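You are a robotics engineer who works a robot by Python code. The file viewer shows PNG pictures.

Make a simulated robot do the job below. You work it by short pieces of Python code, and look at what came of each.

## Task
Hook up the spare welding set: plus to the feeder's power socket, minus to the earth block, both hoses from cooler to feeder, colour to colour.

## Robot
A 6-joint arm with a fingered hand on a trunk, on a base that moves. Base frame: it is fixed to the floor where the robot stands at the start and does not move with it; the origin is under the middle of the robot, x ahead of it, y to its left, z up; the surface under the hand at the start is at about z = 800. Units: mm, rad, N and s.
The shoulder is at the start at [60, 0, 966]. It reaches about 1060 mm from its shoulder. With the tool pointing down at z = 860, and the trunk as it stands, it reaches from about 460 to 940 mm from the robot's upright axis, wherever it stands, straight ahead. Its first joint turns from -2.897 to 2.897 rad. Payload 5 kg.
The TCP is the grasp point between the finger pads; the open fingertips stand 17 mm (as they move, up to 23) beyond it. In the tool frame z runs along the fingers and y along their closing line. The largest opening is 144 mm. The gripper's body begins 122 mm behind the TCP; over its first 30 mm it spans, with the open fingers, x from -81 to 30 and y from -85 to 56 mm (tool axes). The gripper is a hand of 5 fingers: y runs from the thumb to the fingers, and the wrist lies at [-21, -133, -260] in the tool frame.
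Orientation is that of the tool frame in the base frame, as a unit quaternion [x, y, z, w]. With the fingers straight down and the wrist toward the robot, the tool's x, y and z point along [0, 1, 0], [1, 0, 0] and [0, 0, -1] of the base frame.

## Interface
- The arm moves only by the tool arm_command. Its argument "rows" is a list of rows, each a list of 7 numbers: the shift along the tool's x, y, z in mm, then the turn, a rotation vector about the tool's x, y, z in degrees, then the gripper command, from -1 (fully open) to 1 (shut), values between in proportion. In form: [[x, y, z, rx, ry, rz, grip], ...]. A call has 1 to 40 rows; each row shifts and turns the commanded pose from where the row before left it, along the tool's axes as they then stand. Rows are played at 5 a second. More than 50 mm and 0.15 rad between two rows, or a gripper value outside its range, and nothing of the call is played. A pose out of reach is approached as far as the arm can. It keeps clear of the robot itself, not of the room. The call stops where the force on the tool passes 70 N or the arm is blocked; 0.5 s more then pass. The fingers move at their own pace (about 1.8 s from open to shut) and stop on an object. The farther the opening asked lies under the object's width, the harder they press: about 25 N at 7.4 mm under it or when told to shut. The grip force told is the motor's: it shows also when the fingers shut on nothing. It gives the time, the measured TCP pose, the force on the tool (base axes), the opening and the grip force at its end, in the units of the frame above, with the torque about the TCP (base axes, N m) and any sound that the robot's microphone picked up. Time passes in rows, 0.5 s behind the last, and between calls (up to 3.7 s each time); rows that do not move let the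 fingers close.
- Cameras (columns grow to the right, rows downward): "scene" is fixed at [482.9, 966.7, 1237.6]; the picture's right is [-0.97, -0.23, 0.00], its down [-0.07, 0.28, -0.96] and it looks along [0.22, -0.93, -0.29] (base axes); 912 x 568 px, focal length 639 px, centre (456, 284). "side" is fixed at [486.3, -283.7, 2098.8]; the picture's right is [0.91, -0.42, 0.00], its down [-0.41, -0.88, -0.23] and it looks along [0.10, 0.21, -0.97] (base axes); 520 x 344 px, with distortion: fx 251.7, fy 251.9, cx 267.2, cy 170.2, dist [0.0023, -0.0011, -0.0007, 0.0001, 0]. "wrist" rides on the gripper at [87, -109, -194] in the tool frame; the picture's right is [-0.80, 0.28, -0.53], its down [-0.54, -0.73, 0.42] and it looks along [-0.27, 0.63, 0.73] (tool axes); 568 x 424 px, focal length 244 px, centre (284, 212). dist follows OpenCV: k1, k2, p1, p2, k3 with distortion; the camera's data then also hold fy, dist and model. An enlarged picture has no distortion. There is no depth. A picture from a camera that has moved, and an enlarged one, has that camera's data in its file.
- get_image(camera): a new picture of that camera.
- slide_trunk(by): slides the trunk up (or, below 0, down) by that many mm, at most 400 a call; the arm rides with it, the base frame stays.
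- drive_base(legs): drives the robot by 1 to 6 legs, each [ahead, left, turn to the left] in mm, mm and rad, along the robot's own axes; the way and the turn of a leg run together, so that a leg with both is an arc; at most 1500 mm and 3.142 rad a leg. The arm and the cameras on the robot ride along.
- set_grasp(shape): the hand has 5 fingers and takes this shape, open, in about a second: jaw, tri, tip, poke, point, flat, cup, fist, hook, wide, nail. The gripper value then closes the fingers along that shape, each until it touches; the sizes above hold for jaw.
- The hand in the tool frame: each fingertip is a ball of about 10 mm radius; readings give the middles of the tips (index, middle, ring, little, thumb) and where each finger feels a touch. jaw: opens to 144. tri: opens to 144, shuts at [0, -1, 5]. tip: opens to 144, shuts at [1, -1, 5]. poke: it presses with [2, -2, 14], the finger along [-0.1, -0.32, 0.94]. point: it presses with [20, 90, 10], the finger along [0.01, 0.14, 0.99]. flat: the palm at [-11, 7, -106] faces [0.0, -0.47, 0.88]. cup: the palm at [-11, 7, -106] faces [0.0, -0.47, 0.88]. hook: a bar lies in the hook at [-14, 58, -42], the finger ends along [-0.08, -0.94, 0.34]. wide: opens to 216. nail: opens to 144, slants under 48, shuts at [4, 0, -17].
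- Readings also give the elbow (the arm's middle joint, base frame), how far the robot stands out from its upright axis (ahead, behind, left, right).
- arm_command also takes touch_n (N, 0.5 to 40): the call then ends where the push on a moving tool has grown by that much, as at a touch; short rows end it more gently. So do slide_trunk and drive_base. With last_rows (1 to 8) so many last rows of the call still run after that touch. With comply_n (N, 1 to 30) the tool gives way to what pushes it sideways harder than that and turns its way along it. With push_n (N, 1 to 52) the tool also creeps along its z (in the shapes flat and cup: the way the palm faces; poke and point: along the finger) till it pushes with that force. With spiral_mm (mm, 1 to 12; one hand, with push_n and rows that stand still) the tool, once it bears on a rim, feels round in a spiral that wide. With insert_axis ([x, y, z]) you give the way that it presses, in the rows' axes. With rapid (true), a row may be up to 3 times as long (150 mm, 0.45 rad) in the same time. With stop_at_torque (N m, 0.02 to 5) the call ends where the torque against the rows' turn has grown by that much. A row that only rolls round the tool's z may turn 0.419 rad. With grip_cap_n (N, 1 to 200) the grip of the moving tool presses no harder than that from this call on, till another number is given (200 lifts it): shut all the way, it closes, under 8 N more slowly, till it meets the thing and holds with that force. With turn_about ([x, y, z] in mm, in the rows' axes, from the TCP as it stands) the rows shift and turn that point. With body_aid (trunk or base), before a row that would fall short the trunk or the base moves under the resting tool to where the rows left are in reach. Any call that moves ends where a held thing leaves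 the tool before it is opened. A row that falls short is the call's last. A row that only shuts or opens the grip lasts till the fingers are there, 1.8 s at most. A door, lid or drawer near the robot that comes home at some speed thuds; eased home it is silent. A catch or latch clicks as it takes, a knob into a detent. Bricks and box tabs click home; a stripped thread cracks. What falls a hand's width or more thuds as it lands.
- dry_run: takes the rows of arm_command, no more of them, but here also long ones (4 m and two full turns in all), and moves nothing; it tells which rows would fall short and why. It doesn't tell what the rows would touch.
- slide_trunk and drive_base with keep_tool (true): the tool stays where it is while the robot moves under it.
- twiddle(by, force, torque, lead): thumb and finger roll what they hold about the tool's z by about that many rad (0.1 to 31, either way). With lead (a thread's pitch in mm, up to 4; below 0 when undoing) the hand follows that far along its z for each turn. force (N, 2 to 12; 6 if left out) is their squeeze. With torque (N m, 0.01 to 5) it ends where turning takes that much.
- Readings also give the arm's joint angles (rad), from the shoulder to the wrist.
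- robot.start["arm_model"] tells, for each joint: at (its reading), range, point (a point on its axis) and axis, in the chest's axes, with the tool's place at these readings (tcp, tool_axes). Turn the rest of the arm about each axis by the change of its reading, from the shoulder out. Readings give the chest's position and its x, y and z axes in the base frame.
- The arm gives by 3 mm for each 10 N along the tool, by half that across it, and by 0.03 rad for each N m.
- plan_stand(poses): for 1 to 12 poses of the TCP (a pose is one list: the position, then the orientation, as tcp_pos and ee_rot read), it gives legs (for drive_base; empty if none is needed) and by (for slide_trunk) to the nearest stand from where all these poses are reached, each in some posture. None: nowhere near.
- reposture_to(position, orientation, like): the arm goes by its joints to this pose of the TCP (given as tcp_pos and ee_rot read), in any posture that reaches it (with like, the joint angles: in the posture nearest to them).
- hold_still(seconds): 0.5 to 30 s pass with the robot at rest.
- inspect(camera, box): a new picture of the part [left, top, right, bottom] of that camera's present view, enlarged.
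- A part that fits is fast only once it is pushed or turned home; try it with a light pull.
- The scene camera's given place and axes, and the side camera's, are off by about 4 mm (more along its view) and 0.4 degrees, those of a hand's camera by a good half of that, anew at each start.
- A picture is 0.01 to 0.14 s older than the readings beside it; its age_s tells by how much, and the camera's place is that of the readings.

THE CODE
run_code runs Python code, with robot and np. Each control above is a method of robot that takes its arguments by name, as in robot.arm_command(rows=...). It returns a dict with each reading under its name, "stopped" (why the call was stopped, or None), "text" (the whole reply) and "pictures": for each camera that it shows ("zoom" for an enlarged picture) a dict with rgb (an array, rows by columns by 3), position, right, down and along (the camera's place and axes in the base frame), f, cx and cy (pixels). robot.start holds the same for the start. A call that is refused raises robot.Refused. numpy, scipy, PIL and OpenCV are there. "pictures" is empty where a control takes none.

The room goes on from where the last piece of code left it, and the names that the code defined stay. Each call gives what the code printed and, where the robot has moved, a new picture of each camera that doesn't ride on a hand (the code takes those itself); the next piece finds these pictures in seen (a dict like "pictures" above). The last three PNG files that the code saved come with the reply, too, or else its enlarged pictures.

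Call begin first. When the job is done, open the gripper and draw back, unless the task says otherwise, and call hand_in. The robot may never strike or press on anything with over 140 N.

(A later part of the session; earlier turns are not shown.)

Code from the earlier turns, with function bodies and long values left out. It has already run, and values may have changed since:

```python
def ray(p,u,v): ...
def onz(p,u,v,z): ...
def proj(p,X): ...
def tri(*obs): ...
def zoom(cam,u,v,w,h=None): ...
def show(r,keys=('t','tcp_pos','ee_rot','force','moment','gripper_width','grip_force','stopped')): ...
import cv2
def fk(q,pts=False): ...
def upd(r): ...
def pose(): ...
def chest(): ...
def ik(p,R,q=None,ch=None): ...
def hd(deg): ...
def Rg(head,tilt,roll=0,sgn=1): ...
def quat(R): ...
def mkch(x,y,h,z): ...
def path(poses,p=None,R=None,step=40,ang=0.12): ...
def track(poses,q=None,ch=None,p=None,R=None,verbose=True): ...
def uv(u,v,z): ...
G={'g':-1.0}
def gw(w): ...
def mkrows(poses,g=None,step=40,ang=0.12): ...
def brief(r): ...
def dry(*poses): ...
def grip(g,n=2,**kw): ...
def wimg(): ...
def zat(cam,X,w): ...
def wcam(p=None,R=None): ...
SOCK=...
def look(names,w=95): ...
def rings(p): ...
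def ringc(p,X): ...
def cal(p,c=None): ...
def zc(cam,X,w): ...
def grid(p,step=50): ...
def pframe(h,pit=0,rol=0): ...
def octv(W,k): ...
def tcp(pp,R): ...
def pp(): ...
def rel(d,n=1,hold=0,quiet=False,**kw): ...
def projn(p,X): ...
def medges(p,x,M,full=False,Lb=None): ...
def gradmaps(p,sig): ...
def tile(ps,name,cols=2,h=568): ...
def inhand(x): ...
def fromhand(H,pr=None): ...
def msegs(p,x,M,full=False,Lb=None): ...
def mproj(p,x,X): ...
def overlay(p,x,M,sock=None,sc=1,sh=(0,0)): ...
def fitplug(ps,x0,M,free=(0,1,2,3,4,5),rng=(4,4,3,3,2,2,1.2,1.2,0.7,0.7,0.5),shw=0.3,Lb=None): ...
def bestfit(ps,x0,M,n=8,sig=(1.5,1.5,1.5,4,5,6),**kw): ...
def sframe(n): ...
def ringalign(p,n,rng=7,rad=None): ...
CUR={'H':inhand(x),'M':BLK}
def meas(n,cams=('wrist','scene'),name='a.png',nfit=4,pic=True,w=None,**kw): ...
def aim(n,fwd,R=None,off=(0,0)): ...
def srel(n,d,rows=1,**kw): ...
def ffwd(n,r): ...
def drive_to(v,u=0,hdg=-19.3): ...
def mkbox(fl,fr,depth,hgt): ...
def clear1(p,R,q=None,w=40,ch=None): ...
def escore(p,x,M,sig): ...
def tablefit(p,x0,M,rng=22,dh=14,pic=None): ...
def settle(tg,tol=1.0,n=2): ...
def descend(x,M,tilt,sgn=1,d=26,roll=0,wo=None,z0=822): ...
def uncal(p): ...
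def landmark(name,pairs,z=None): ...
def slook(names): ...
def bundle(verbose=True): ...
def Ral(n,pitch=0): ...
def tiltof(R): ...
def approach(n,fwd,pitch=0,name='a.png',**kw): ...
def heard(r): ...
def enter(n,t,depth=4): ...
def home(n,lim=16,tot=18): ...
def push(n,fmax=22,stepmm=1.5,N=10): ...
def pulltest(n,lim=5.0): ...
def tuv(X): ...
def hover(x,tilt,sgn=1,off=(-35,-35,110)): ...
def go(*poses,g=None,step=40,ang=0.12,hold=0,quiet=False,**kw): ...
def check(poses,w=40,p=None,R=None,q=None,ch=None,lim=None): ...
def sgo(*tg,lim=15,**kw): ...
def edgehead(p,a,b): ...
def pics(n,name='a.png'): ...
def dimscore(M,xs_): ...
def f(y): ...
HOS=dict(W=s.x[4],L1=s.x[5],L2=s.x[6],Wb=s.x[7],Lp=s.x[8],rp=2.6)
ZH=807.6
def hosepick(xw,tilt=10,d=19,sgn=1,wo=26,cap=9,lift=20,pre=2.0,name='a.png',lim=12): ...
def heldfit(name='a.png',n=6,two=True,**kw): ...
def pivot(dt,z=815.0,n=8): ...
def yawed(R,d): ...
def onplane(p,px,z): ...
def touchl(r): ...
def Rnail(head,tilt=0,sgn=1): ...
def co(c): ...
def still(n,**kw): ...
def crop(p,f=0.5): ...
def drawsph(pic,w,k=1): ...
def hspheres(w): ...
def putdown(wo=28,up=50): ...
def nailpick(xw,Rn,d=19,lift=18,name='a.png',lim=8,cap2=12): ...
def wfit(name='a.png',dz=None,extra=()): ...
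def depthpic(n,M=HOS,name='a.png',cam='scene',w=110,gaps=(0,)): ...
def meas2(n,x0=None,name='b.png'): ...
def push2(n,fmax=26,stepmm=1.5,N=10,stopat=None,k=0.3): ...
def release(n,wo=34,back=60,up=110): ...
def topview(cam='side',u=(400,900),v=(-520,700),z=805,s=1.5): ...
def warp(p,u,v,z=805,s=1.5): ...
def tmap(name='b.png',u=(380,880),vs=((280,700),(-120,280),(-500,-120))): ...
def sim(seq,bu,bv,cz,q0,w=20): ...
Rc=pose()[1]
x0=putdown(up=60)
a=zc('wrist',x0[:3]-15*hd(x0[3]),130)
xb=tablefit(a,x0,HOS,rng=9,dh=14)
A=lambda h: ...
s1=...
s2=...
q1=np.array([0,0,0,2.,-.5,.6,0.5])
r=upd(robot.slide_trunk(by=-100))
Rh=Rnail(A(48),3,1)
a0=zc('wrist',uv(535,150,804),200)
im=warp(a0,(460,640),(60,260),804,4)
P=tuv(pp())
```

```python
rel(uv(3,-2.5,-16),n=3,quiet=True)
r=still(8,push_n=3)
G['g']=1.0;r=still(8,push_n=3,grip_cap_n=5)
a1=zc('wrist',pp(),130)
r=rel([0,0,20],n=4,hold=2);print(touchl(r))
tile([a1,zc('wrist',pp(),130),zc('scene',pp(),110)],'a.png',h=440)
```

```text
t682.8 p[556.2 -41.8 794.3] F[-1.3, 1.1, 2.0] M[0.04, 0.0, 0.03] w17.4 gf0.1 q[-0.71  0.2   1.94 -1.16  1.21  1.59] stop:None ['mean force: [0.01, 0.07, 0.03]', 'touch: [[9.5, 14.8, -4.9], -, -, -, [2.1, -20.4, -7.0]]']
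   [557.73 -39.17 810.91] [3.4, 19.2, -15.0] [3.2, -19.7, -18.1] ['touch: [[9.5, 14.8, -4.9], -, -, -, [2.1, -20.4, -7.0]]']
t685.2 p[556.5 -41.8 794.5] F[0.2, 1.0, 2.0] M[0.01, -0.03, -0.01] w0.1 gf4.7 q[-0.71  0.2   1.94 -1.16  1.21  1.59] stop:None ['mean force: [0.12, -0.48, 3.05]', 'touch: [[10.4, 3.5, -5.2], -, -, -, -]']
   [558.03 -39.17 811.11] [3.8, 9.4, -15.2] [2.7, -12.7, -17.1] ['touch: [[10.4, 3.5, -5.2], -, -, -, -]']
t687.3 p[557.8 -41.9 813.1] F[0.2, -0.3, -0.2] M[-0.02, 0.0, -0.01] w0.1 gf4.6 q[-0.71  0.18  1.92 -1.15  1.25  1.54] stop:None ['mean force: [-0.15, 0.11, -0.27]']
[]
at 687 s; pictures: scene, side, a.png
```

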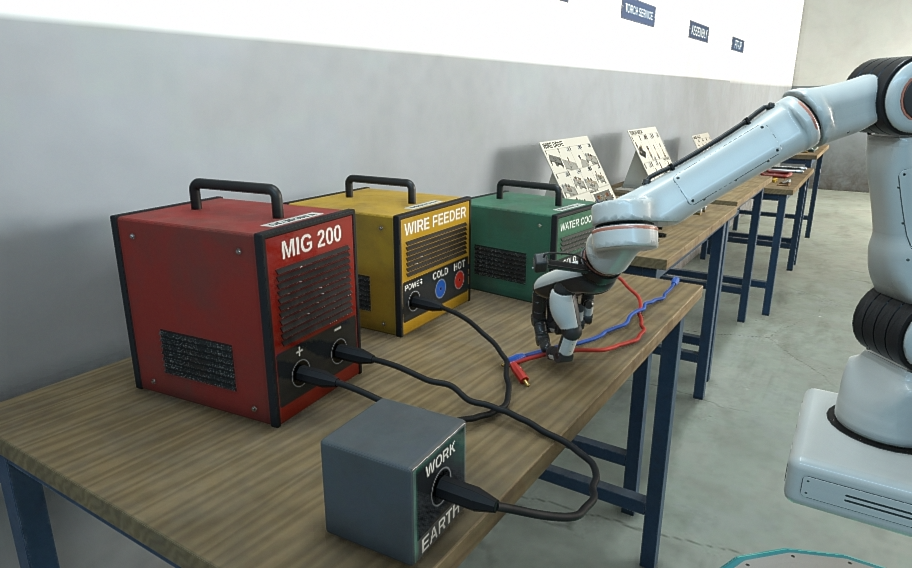

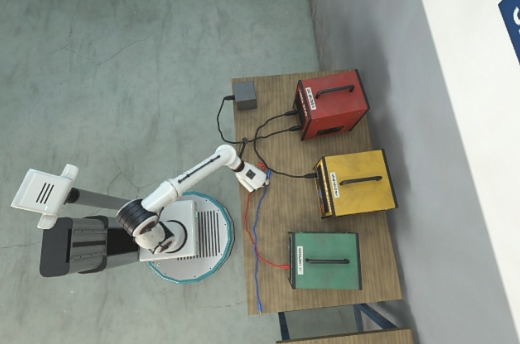

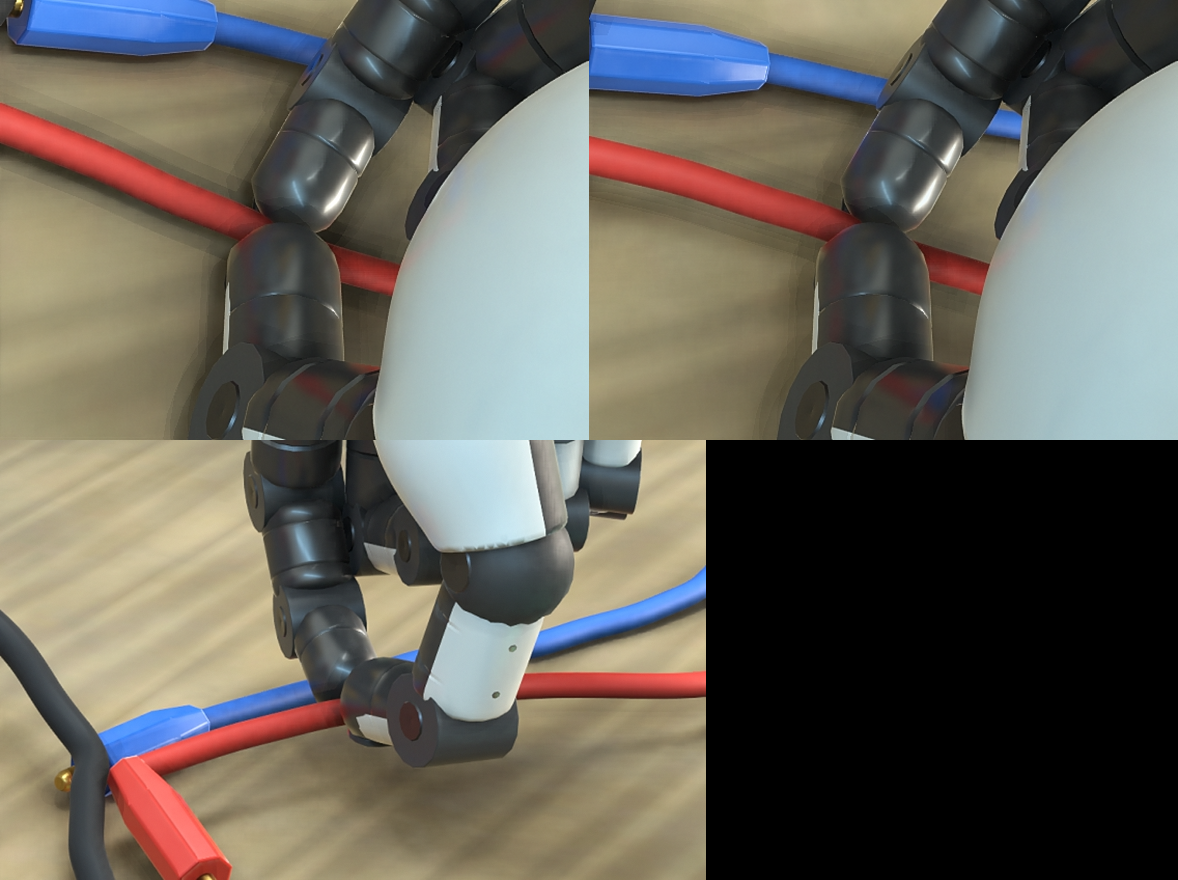

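```python
Rc=pose()[1]
r=sgo(tcp(uv(528,150,875),yawed(Rc,8)),tcp(uv(505,165,878),yawed(Rc,28)),step=5,ang=0.04,hold=3,lim=8)
tile([zc('scene',pp(),200),zc('wrist',pp(),260)],'a.png',h=520)
```

```text
q [-0.69 -0.07  2.08 -1.    0.93  1.16] maxdq 0.09 ikerr 0.0 min|j6| 0.93 minj2 -0.07 {}
t692.0 p[530.2 -14.3 861.8] F[-0.8, -0.6, -0.3] M[0.02, 0.0, -0.03] w0.1 gf4.9 q[-0.7  -0.07  2.08 -1.    0.94  1.17] stop:None ['mean force: [-0.01, 0.02, -0.21]']
at 693 s; pictures: scene, side, a.png
```

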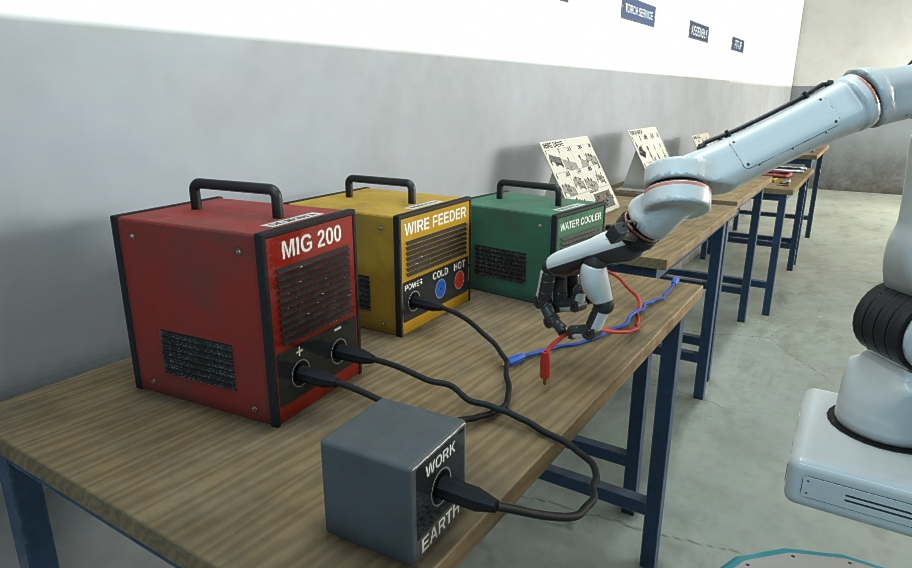

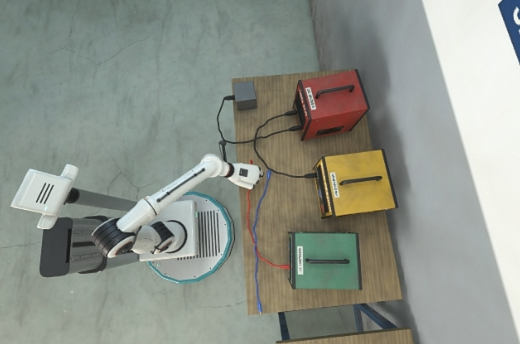

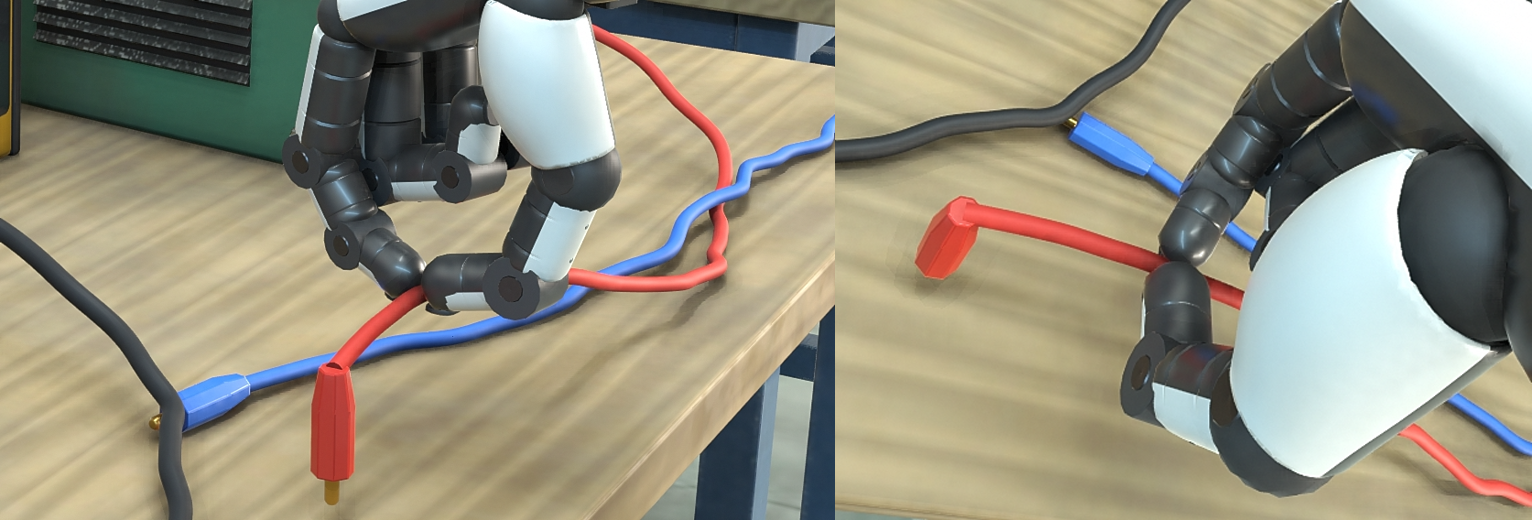

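```python
Rc=pose()[1]
r=sgo(tcp(uv(498,168,868),Rc),tcp(uv(488,160,860),Rc),tcp(uv(474,150,846),yawed(Rc,4)),tcp(uv(464,143,826),yawed(Rc,8)),tcp(uv(462,142,818),yawed(Rc,8)),step=3,ang=0.04,hold=2,lim=8)
r=rel([0,0,-9],n=6,touch_n=2.5,quiet=True);print(tuv(pp()))
grip(gw(22),3);rel([0,0,60],n=4,hold=1,quiet=True)
Rb=Rnail(A(70),22,1)
sgo(tcp(uv(560,120,930),Rb),hold=1,quiet=True)
tile([zc('scene',uv(540,180,810),260),zc('wrist',uv(540,200,805),260)],'a.png',h=520);tmap()
```

```text
q [-0.67 -0.16  2.33 -1.03  0.68  1.27] maxdq 0.11 ikerr 0.0 min|j6| 0.68 minj2 -0.16 {'table': (31, 'dip')}
t699.1 p[482.1 -21.7 801.1] F[0.0, 0.3, 0.2] M[-0.03, 0.01, -0.03] w0.1 gf5.0 q[-0.68 -0.16  2.33 -1.03  0.69  1.27] stop:None ['mean force: [0.18, -0.09, -0.29]']
[461.37 140.62 810.81]
t702.4 p[482.5 -23.2 794.1] F[0.1, -0.6, 0.8] M[0.01, -0.01, -0.02] w22.6 gf0.0 q[-0.67 -0.15  2.34 -1.05  0.67  1.3 ] stop:None ['mean force: [0.31, 0.08, 0.49]', 'touch: [-, -, -, -, [2.1, -22.3, -6.8]]']
q [-0.43 -0.17  2.1  -0.67  0.61  1.13] maxdq 0.07 ikerr 0.0 min|j6| 0.61 minj2 -0.22 {}
at 705 s; pictures: scene, side, a.png, b.png
```

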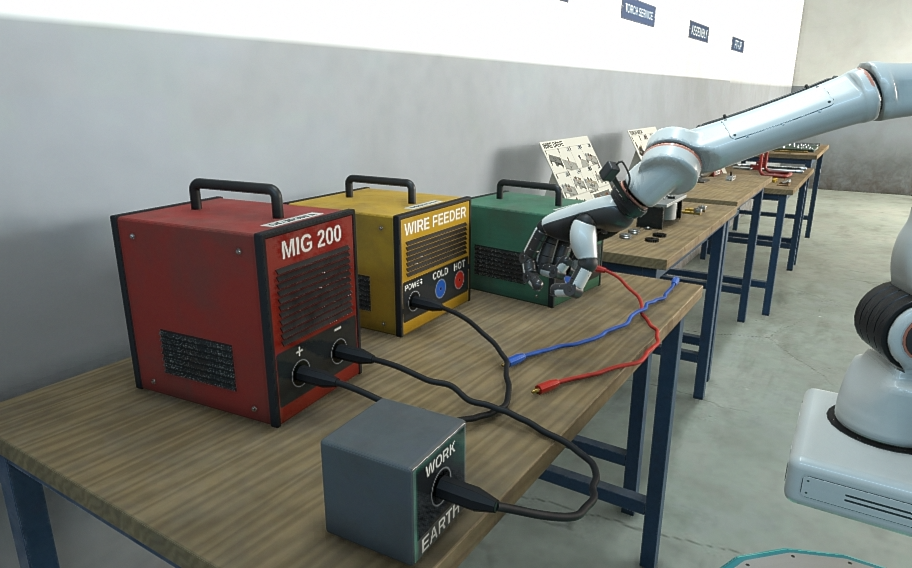

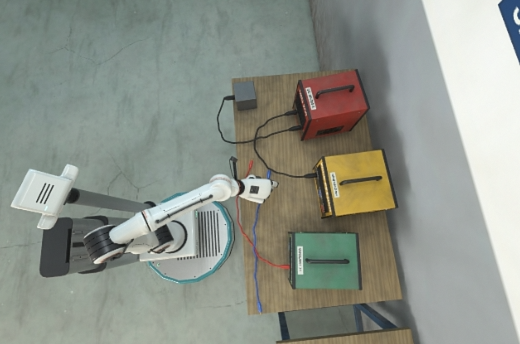

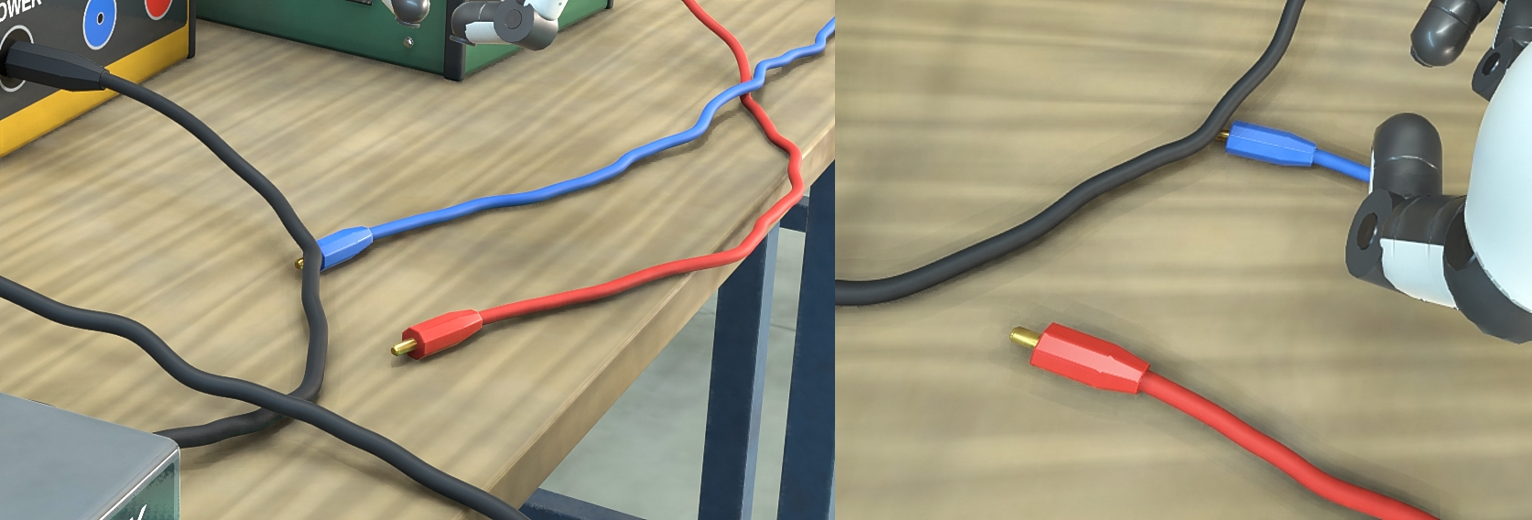

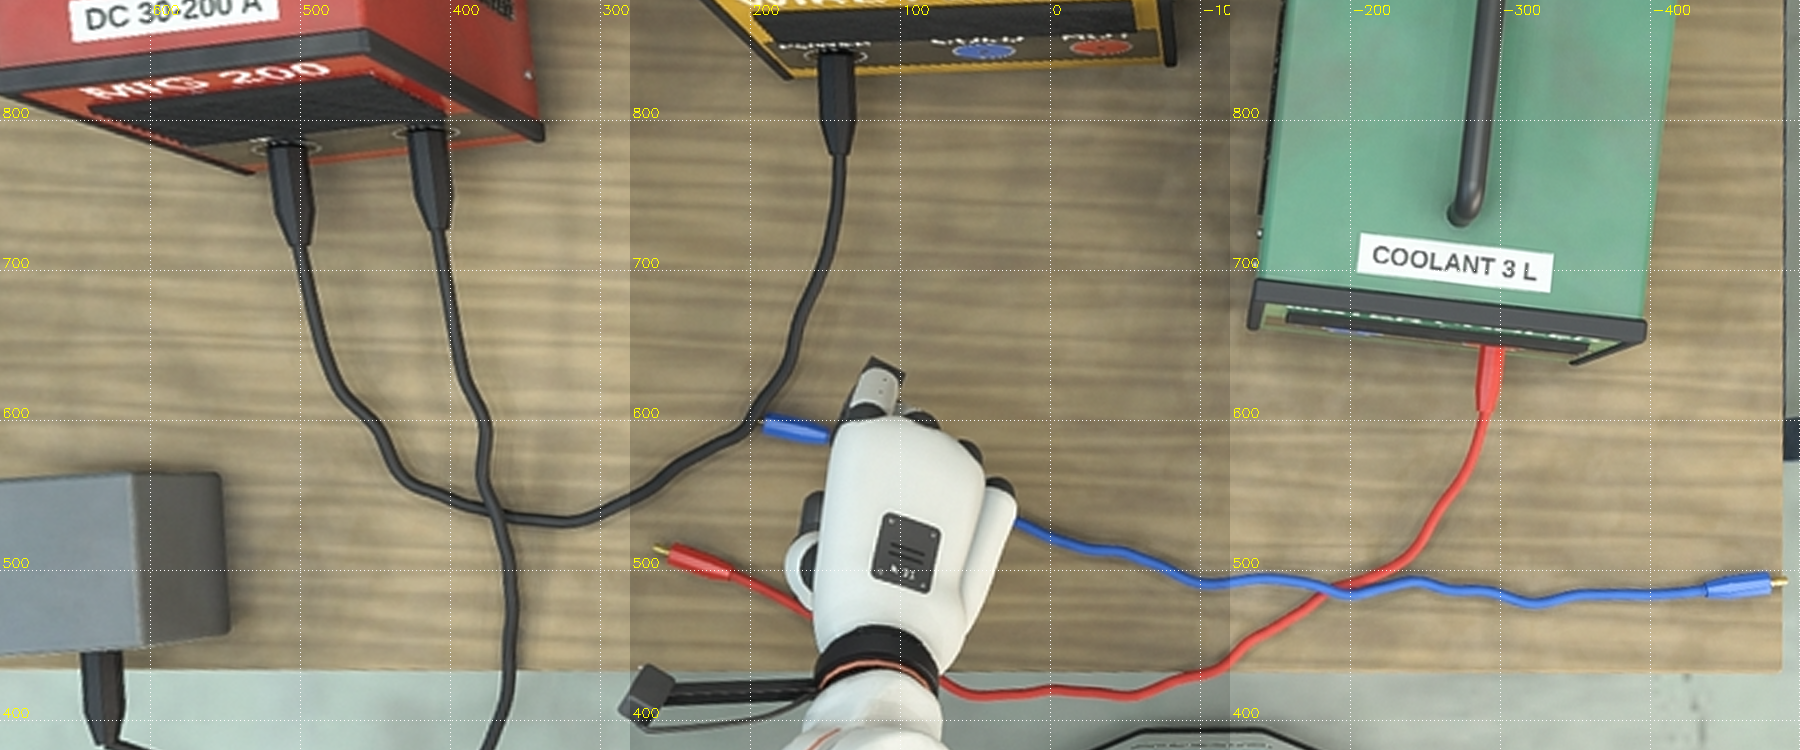

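```python
xr0=np.r_[uv(512,254,ZH),A(72),0,0]
xr=tablefit(zc('wrist',xr0[:3]-12*hd(xr0[3]),95),xr0,HOS,rng=9,dh=8);print(tuv(xr[:3]))
grip(gw(25),2)
sgo(tcp(uv(590,158,845),Rb),hold=2,quiet=True)
x0=np.r_[uv(598,191,ZH),A(79),0,0]
a0=zc('wrist',x0[:3]-15*hd(x0[3]),130);xw=tablefit(a0,x0,HOS,rng=6,dh=6);print(tuv(xw[:3]),xw[3]+19.3)
xr2=tablefit(zc('wrist',xr0[:3]-12*hd(xr0[3]),110),xr,HOS,rng=6,dh=4);print(tuv(xr2[:3]))
tile([overlay(a0,xw,HOS),zc('scene',pp(),200)],'a.png',h=560)
```

```text
table fit [566.03  68.66 807.6   51.46   0.    -5.47] score 96
[511.52 251.88 807.6 ]
t705.6 p[571.8 -71.1 913.1] F[-1.1, 0.0, -1.2] M[0.0, -0.01, -0.03] w24.9 gf0.0 q[-0.44 -0.17  2.1  -0.66  0.6   1.13] stop:None ['mean force: [0.08, -0.05, 0.09]']
q [-0.49  0.05  2.1  -0.95  0.44  1.56] maxdq 0.12 ikerr 0.0 min|j6| 0.44 minj2 -0.12 {'table': (47, 'dip')}
table fit [628.33 -19.66 807.6   58.62   0.     0.15] score 63
[599.51 189.11 807.6 ] 77.91760532072544
table fit [567.35  67.77 807.6   51.45   0.    -4.82] score 91
[513.07 251.48 807.6 ]
at 707 s; pictures: scene, side, a.png
```

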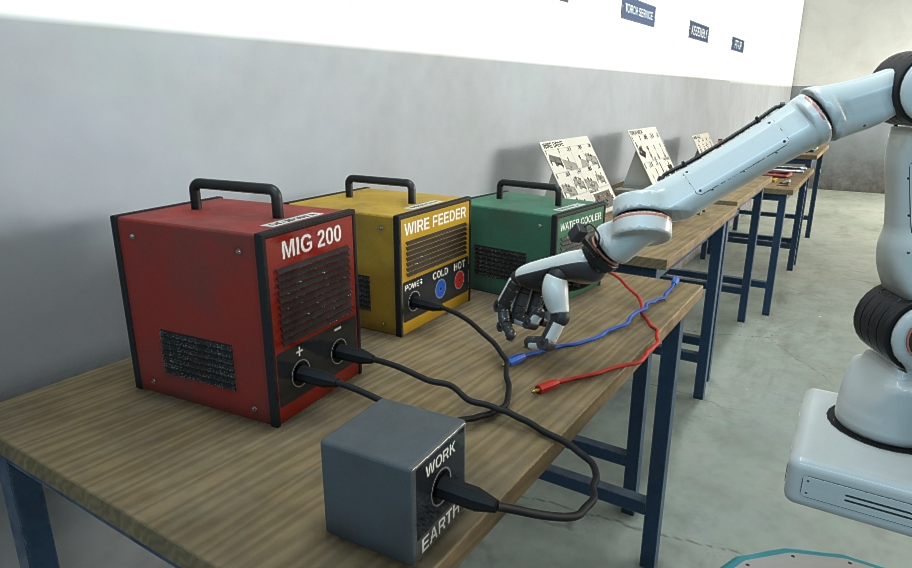

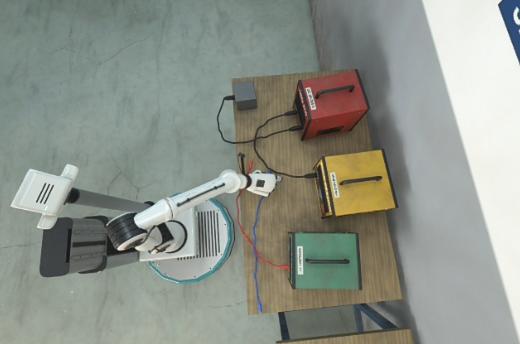

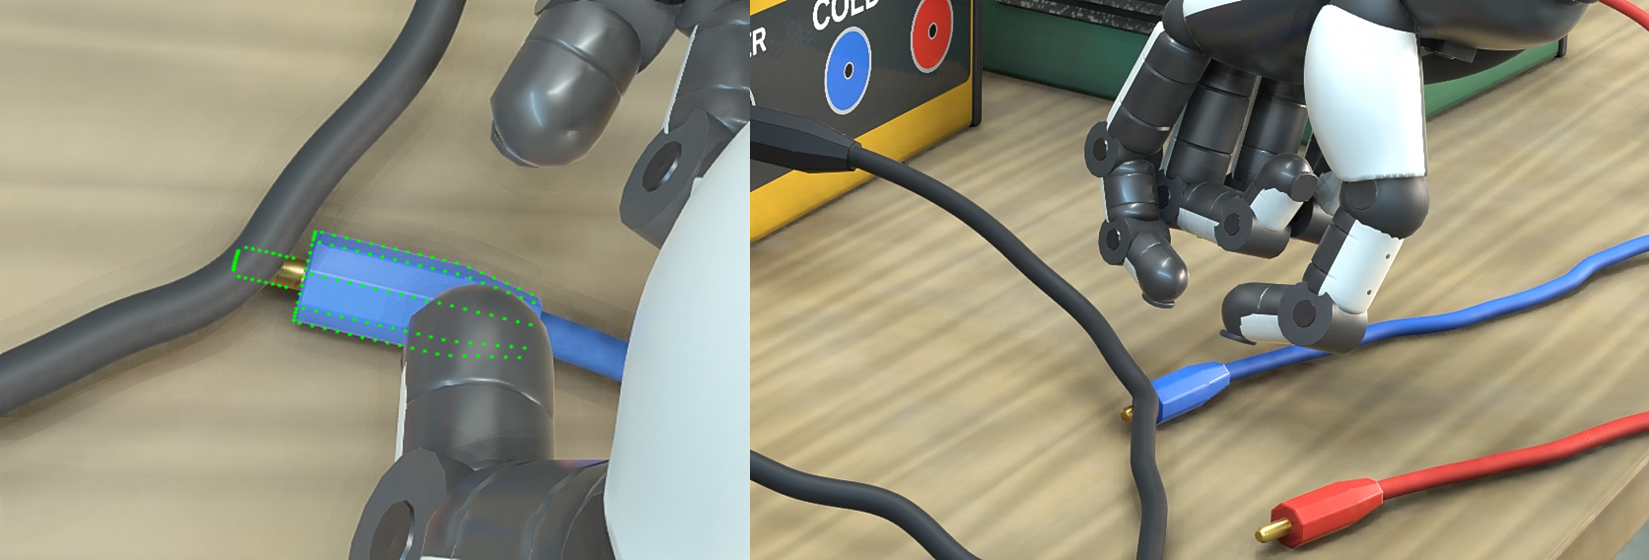

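```python
def nailpick(xw,Rn,d=19,lift=18,name='a.png',lim=8,cap2=12,back=0):
    gp=xw[:3]-d*hd(xw[3])
    check([tcp([*gp[:2],822],Rn),tcp([*gp[:2],811],Rn)],27,lim=lim)
    go(tcp([*gp[:2],824],Rn),step=8,ang=0.04,touch_n=4,hold=1,quiet=True)
    a0=zc('wrist',xw[:3]-12*hd(xw[3]),95);x1=tablefit(a0,xw,HOS,rng=3,dh=2)
    e=(x1[:3]-d*hd(x1[3]))-pp();print('corr',e)
    if np.linalg.norm(e[:2])>6: raise RuntimeError('large correction')
    rel([e[0],e[1],-6],n=2,quiet=True)
    ax=[float(v) for v in pose()[1].T@[0,0,-1]]
    r=still(9,push_n=3,insert_axis=ax)
    b1=zc('scene',pp(),110);a1=zc('wrist',pp()+5*hd(xw[3]),95)
    G['g']=1.0;r=still(8,push_n=3,grip_cap_n=5,insert_axis=ax)
    if back: rel([0,0,4],n=1,quiet=True);rel(-back*hd(x1[3])+[0,0,3],n=4,quiet=True);lift-=7
    r=rel([0,0,lift],n=max(2,int(lift/8)),hold=2);print(touchl(r))
    r=still(6,grip_cap_n=cap2)
    a3=zc('wrist',pp()+5*hd(xw[3]),95);b3=zc('scene',pp(),110)
    x,sh,e=bestfit([a3],np.r_[pp()+d*hd(x1[3])-[0,0,3],x1[3],2,30],HOS,n=6,free=(0,1,3,4,5));print('held',x,e,pframe(x[3]).T@(x[:3]-pp()))
    CUR.update(H=inhand(x),M=HOS)
    tile([a1,crop(b1),overlay(a3,x,HOS),crop(b3)],name,cols=2,h=500)
nailpick(xw,Rnail(A(73),21,1),d=20,back=12)
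```

```text
q [-0.49  0.12  2.1  -1.04  0.37  1.66] maxdq 0.07 ikerr 0.0 min|j6| 0.37 minj2 0.11 {'table': (14, 'dip')}
table fit [626.91 -16.78 807.6   58.48   0.     1.12] score 71
corr [ -3.27   4.08 -16.81]
t710.8 p[617.2 -31.8 795.8] F[-1.2, 0.0, 5.1] M[0.05, 0.1, 0.01] w25.8 gf0.2 q[-0.5   0.11  2.11 -1.06  0.38  1.68] stop:None ['mean force: [-0.18, -0.06, 1.38]', 'touch: [-, -, -, -, [-4.1, -26.5, -7.5]]']
   [614.46 -33.07 812.41] [3.2, 22.7, -16.3] [2.9, -24.3, -19.2] ['touch: [-, -, -, -, [-4.1, -26.5, -7.5]]']
t713.4 p[617.5 -31.9 795.5] F[-0.1, 0.2, 2.6] M[0.0, 0.02, 0.04] w9.4 gf5.2 q[-0.5   0.11  2.11 -1.06  0.38  1.68] stop:None ['mean force: [-0.38, 0.12, 2.47]', 'touch: [[4.1, 6.3, -15.2], -, -, -, [0.7, -13.3, -12.5]]']
   [614.74 -33.14 812.11] [5.1, 12.8, -15.8] [3.6, -17.6, -17.9] ['touch: [[4.1, 6.3, -15.2], -, -, -, [0.7, -13.3, -12.5]]']
t716.4 p[610.8 -42.9 811.3] F[-0.1, 0.6, 0.2] M[0.01, -0.02, 0.0] w9.2 gf3.1 q[-0.48  0.07  2.12 -0.96  0.39  1.56] stop:None ['mean force: [0.21, 0.14, -0.42]', 'touch: [[3.9, 5.1, -16.0], -, -, -, [3.0, -8.9, -15.6]]']
['touch: [[3.9, 5.1, -16.0], -, -, -, [3.0, -8.9, -15.6]]']
t717.7 p[610.7 -42.7 811.4] F[0.0, 0.0, -0.2] M[0.01, -0.02, 0.0] w8.4 gf5.0 q[-0.48  0.07  2.12 -0.96  0.39  1.56] stop:None ['mean force: [0.07, 0.22, -0.23]', 'touch: [[4.3, 5.9, -15.5], -, -, -, [2.7, -7.9, -14.9]]']
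   [607.91 -43.96 828.01] [5.4, 12.6, -15.5] [2.8, -17.7, -18.3] ['touch: [[4.3, 5.9, -15.5], -, -, -, [2.7, -7.9, -14.9]]']
held [618.78 -27.22 825.01  54.25   0.96  41.78] 91.78081930636247 [19.93  0.96 -3.  ]
at 718 s; pictures: scene, side, a.png
```

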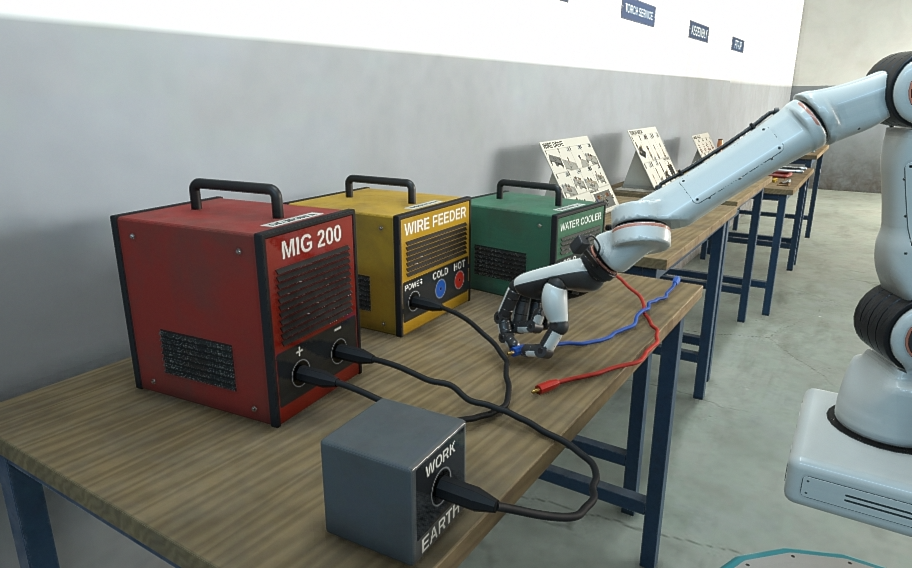

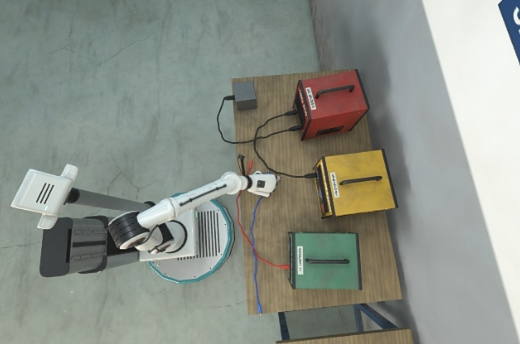

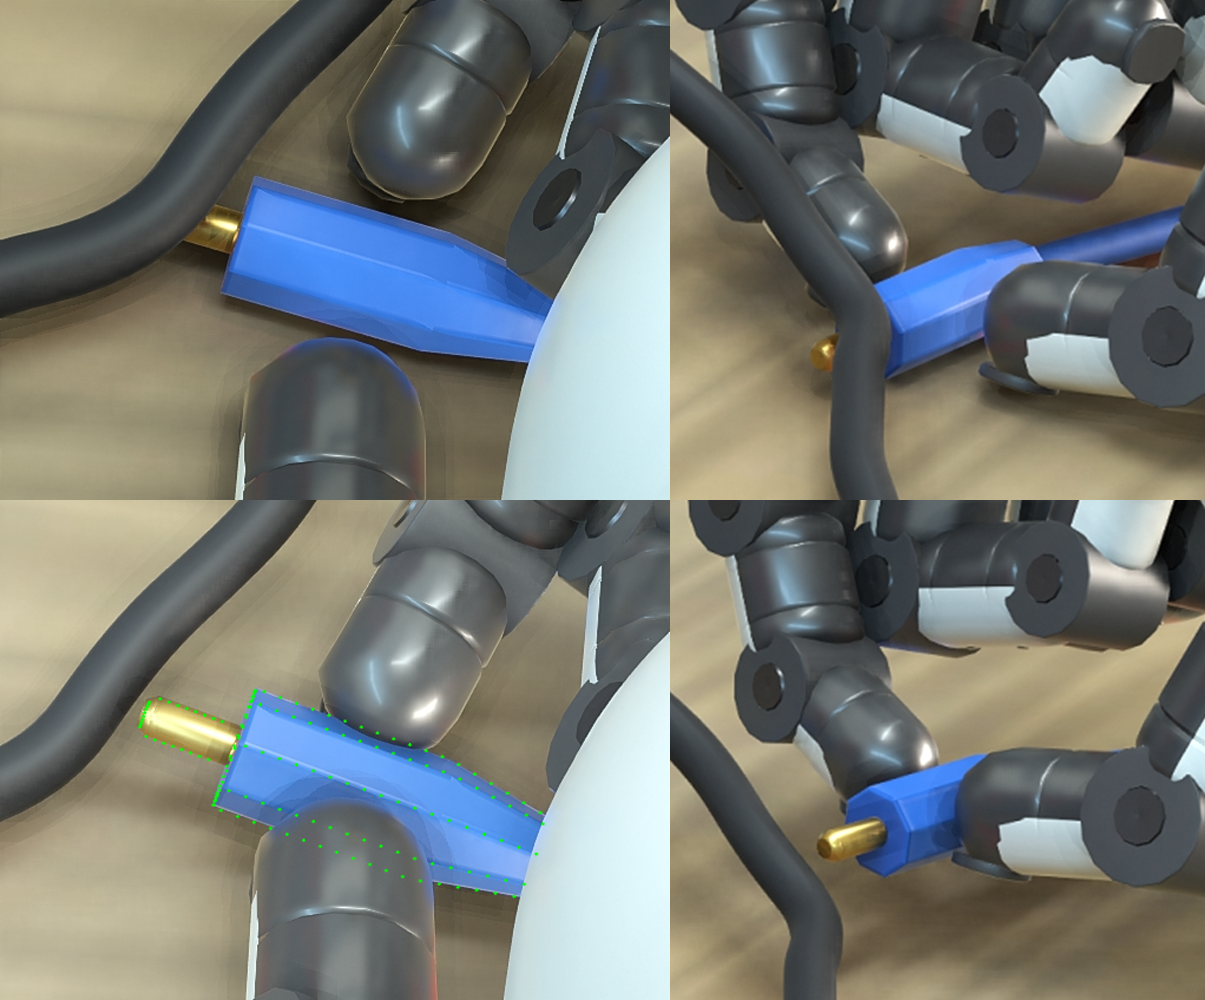

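```python
Rc=pose()[1]
r=sgo(tcp(uv(595,145,880),yawed(Rc,-5)),tcp(uv(650,150,888),yawed(Rc,-28)),tcp(uv(715,135,890),yawed(Rc,-55)),step=5,ang=0.035,hold=2,lim=10,touch_n=4)
x=wfit(extra=[zc('scene',uv(620,-100,830),420)]);tmap()
```

```text
q [-0.57  0.53  1.32 -1.24  1.5   1.78] maxdq 0.16 ikerr 0.0 min|j6| 0.47 minj2 0.01 {'table': (57, 'dip')}
t725.9 p[ 723.  -109.2  872.6] F[0.3, -0.4, -0.8] M[0.02, 0.03, 0.02] w7.6 gf5.5 q[-0.56  0.53  1.32 -1.24  1.5   1.77] stop:None ['mean force: [-0.05, -0.09, -0.3]', 'touch: [[4.0, 6.1, -13.7], -, -, -, [2.7, -9.5, -14.8]]']
held [ 741.22 -107.78  886.1     2.24    5.2    43.68] score 83 [20.36 -0.95 -4.99] tilt 20.8 w 7.6 gf 5.5
at 726 s; pictures: scene, side, a.png, b.png
```

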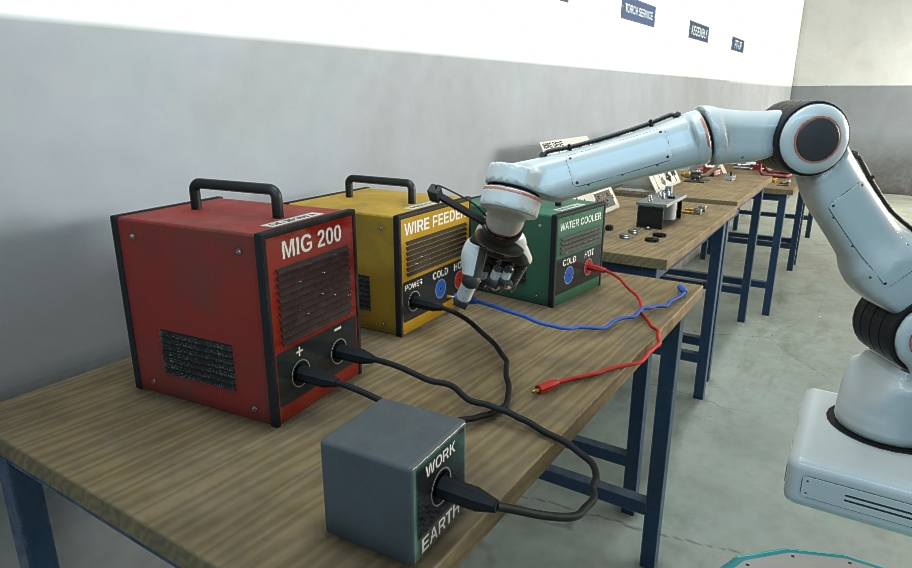

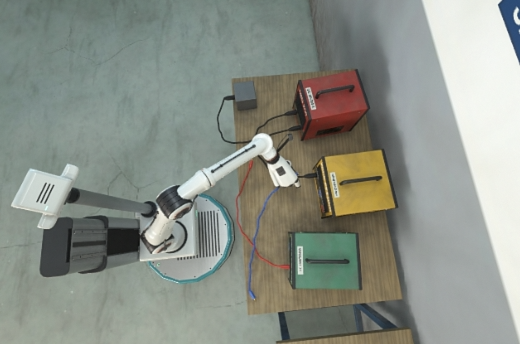

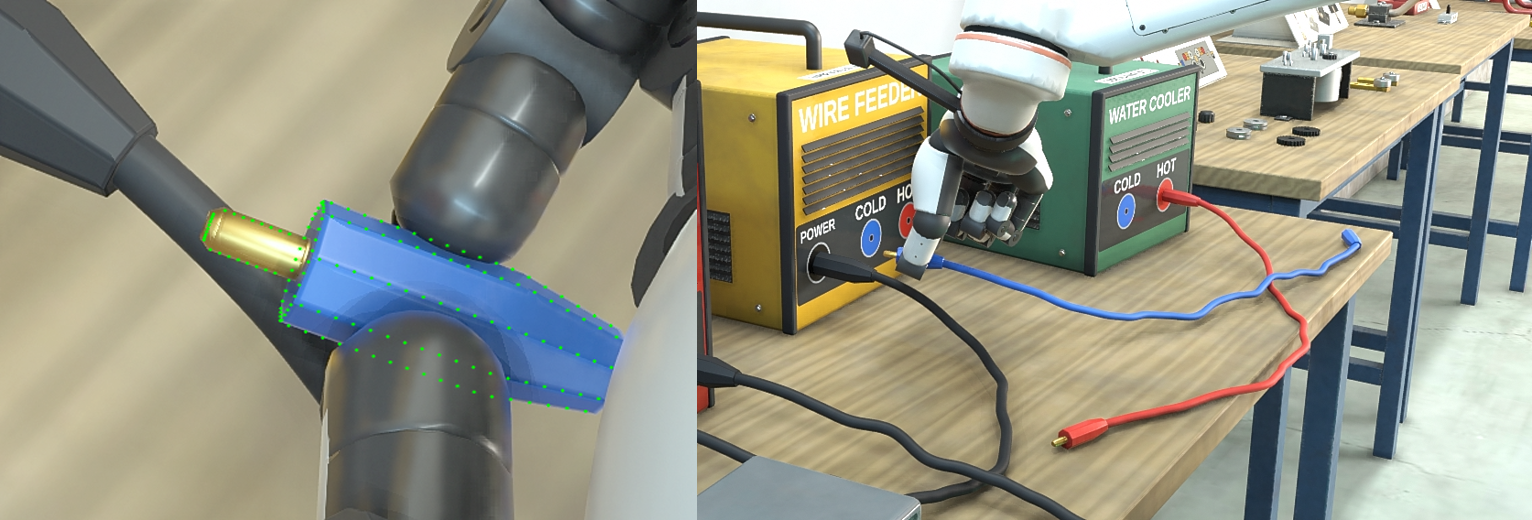

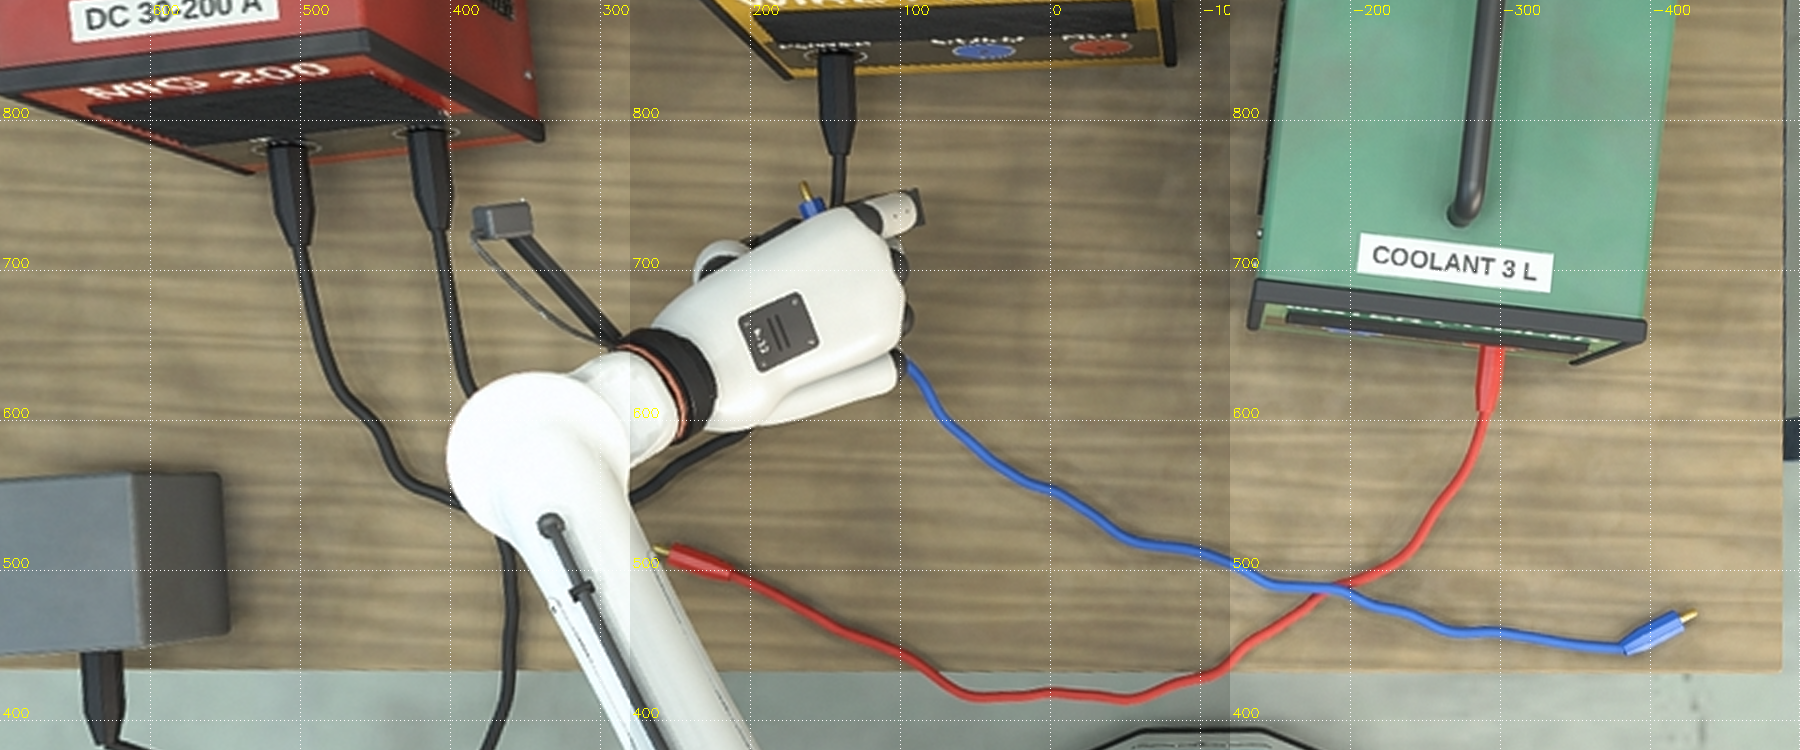

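```python
Rc=pose()[1]
r=sgo(tcp(uv(660,140,888),yawed(Rc,22)),tcp(uv(615,132,880),yawed(Rc,42)),tcp(uv(612,128,835),yawed(Rc,42)),step=5,ang=0.035,hold=2,lim=10,touch_n=4)
x=wfit(None)
x0=putdown(wo=26,up=70)
a=zc('wrist',x0[:3]-15*hd(x0[3]),130);xt=tablefit(a,x0,HOS,rng=9,dh=14);print(tuv(xt[:3]),xt[3]+19.3)
sgo(tcp(uv(560,-150,1000),Rnail(-30,22,1)),quiet=True,hold=1)
tile([overlay(a,xt,HOS),zc('scene',uv(560,-100,810),420)],'a.png',h=520);tmap()
```

```text
q [-0.48  0.1   2.06 -1.1   0.58  1.73] maxdq 0.15 ikerr 0.0 min|j6| 0.58 minj2 0.06 {'table': (38, 'dip')}
t732.9 p[624.  -81.7 818. ] F[-0.3, 0.3, -0.6] M[0.01, -0.05, 0.02] w8.0 gf6.0 q[-0.48  0.1   2.06 -1.11  0.59  1.75] stop:None ['mean force: [0.54, 0.0, -0.28]', 'touch: [[4.6, 6.1, -15.4], -, -, -, [3.1, -8.9, -15.3]]']
held [635.45 -69.99 831.43  41.19   5.77  87.66] score 100 [18.4  -0.37 -5.07] tilt 20.6 w 8.0 gf 6.0
put [620.85 -83.8  811.32] 8.5
t737.9 p[623.1 -81.8 796.3] F[-0.7, 1.3, 3.8] M[0.06, 0.06, 0.01] w28.8 gf0.1 q[-0.48  0.13  2.08 -1.18  0.56  1.85] stop:None ['mean force: [0.3, 0.0, 2.05]', 'touch: [-, -, -, -, [-3.5, -28.2, -7.3]]']
table fit [639.43 -69.72 807.6   34.9    0.     2.27] score 77
[626.54 145.54 807.6 ] 54.197658280347184
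q [-0.24 -0.02  1.79 -1.31  1.73  1.75] maxdq 0.10 ikerr 0.0 min|j6| 0.77 minj2 -0.07 {}
at 742 s; pictures: scene, side, a.png, b.png
```

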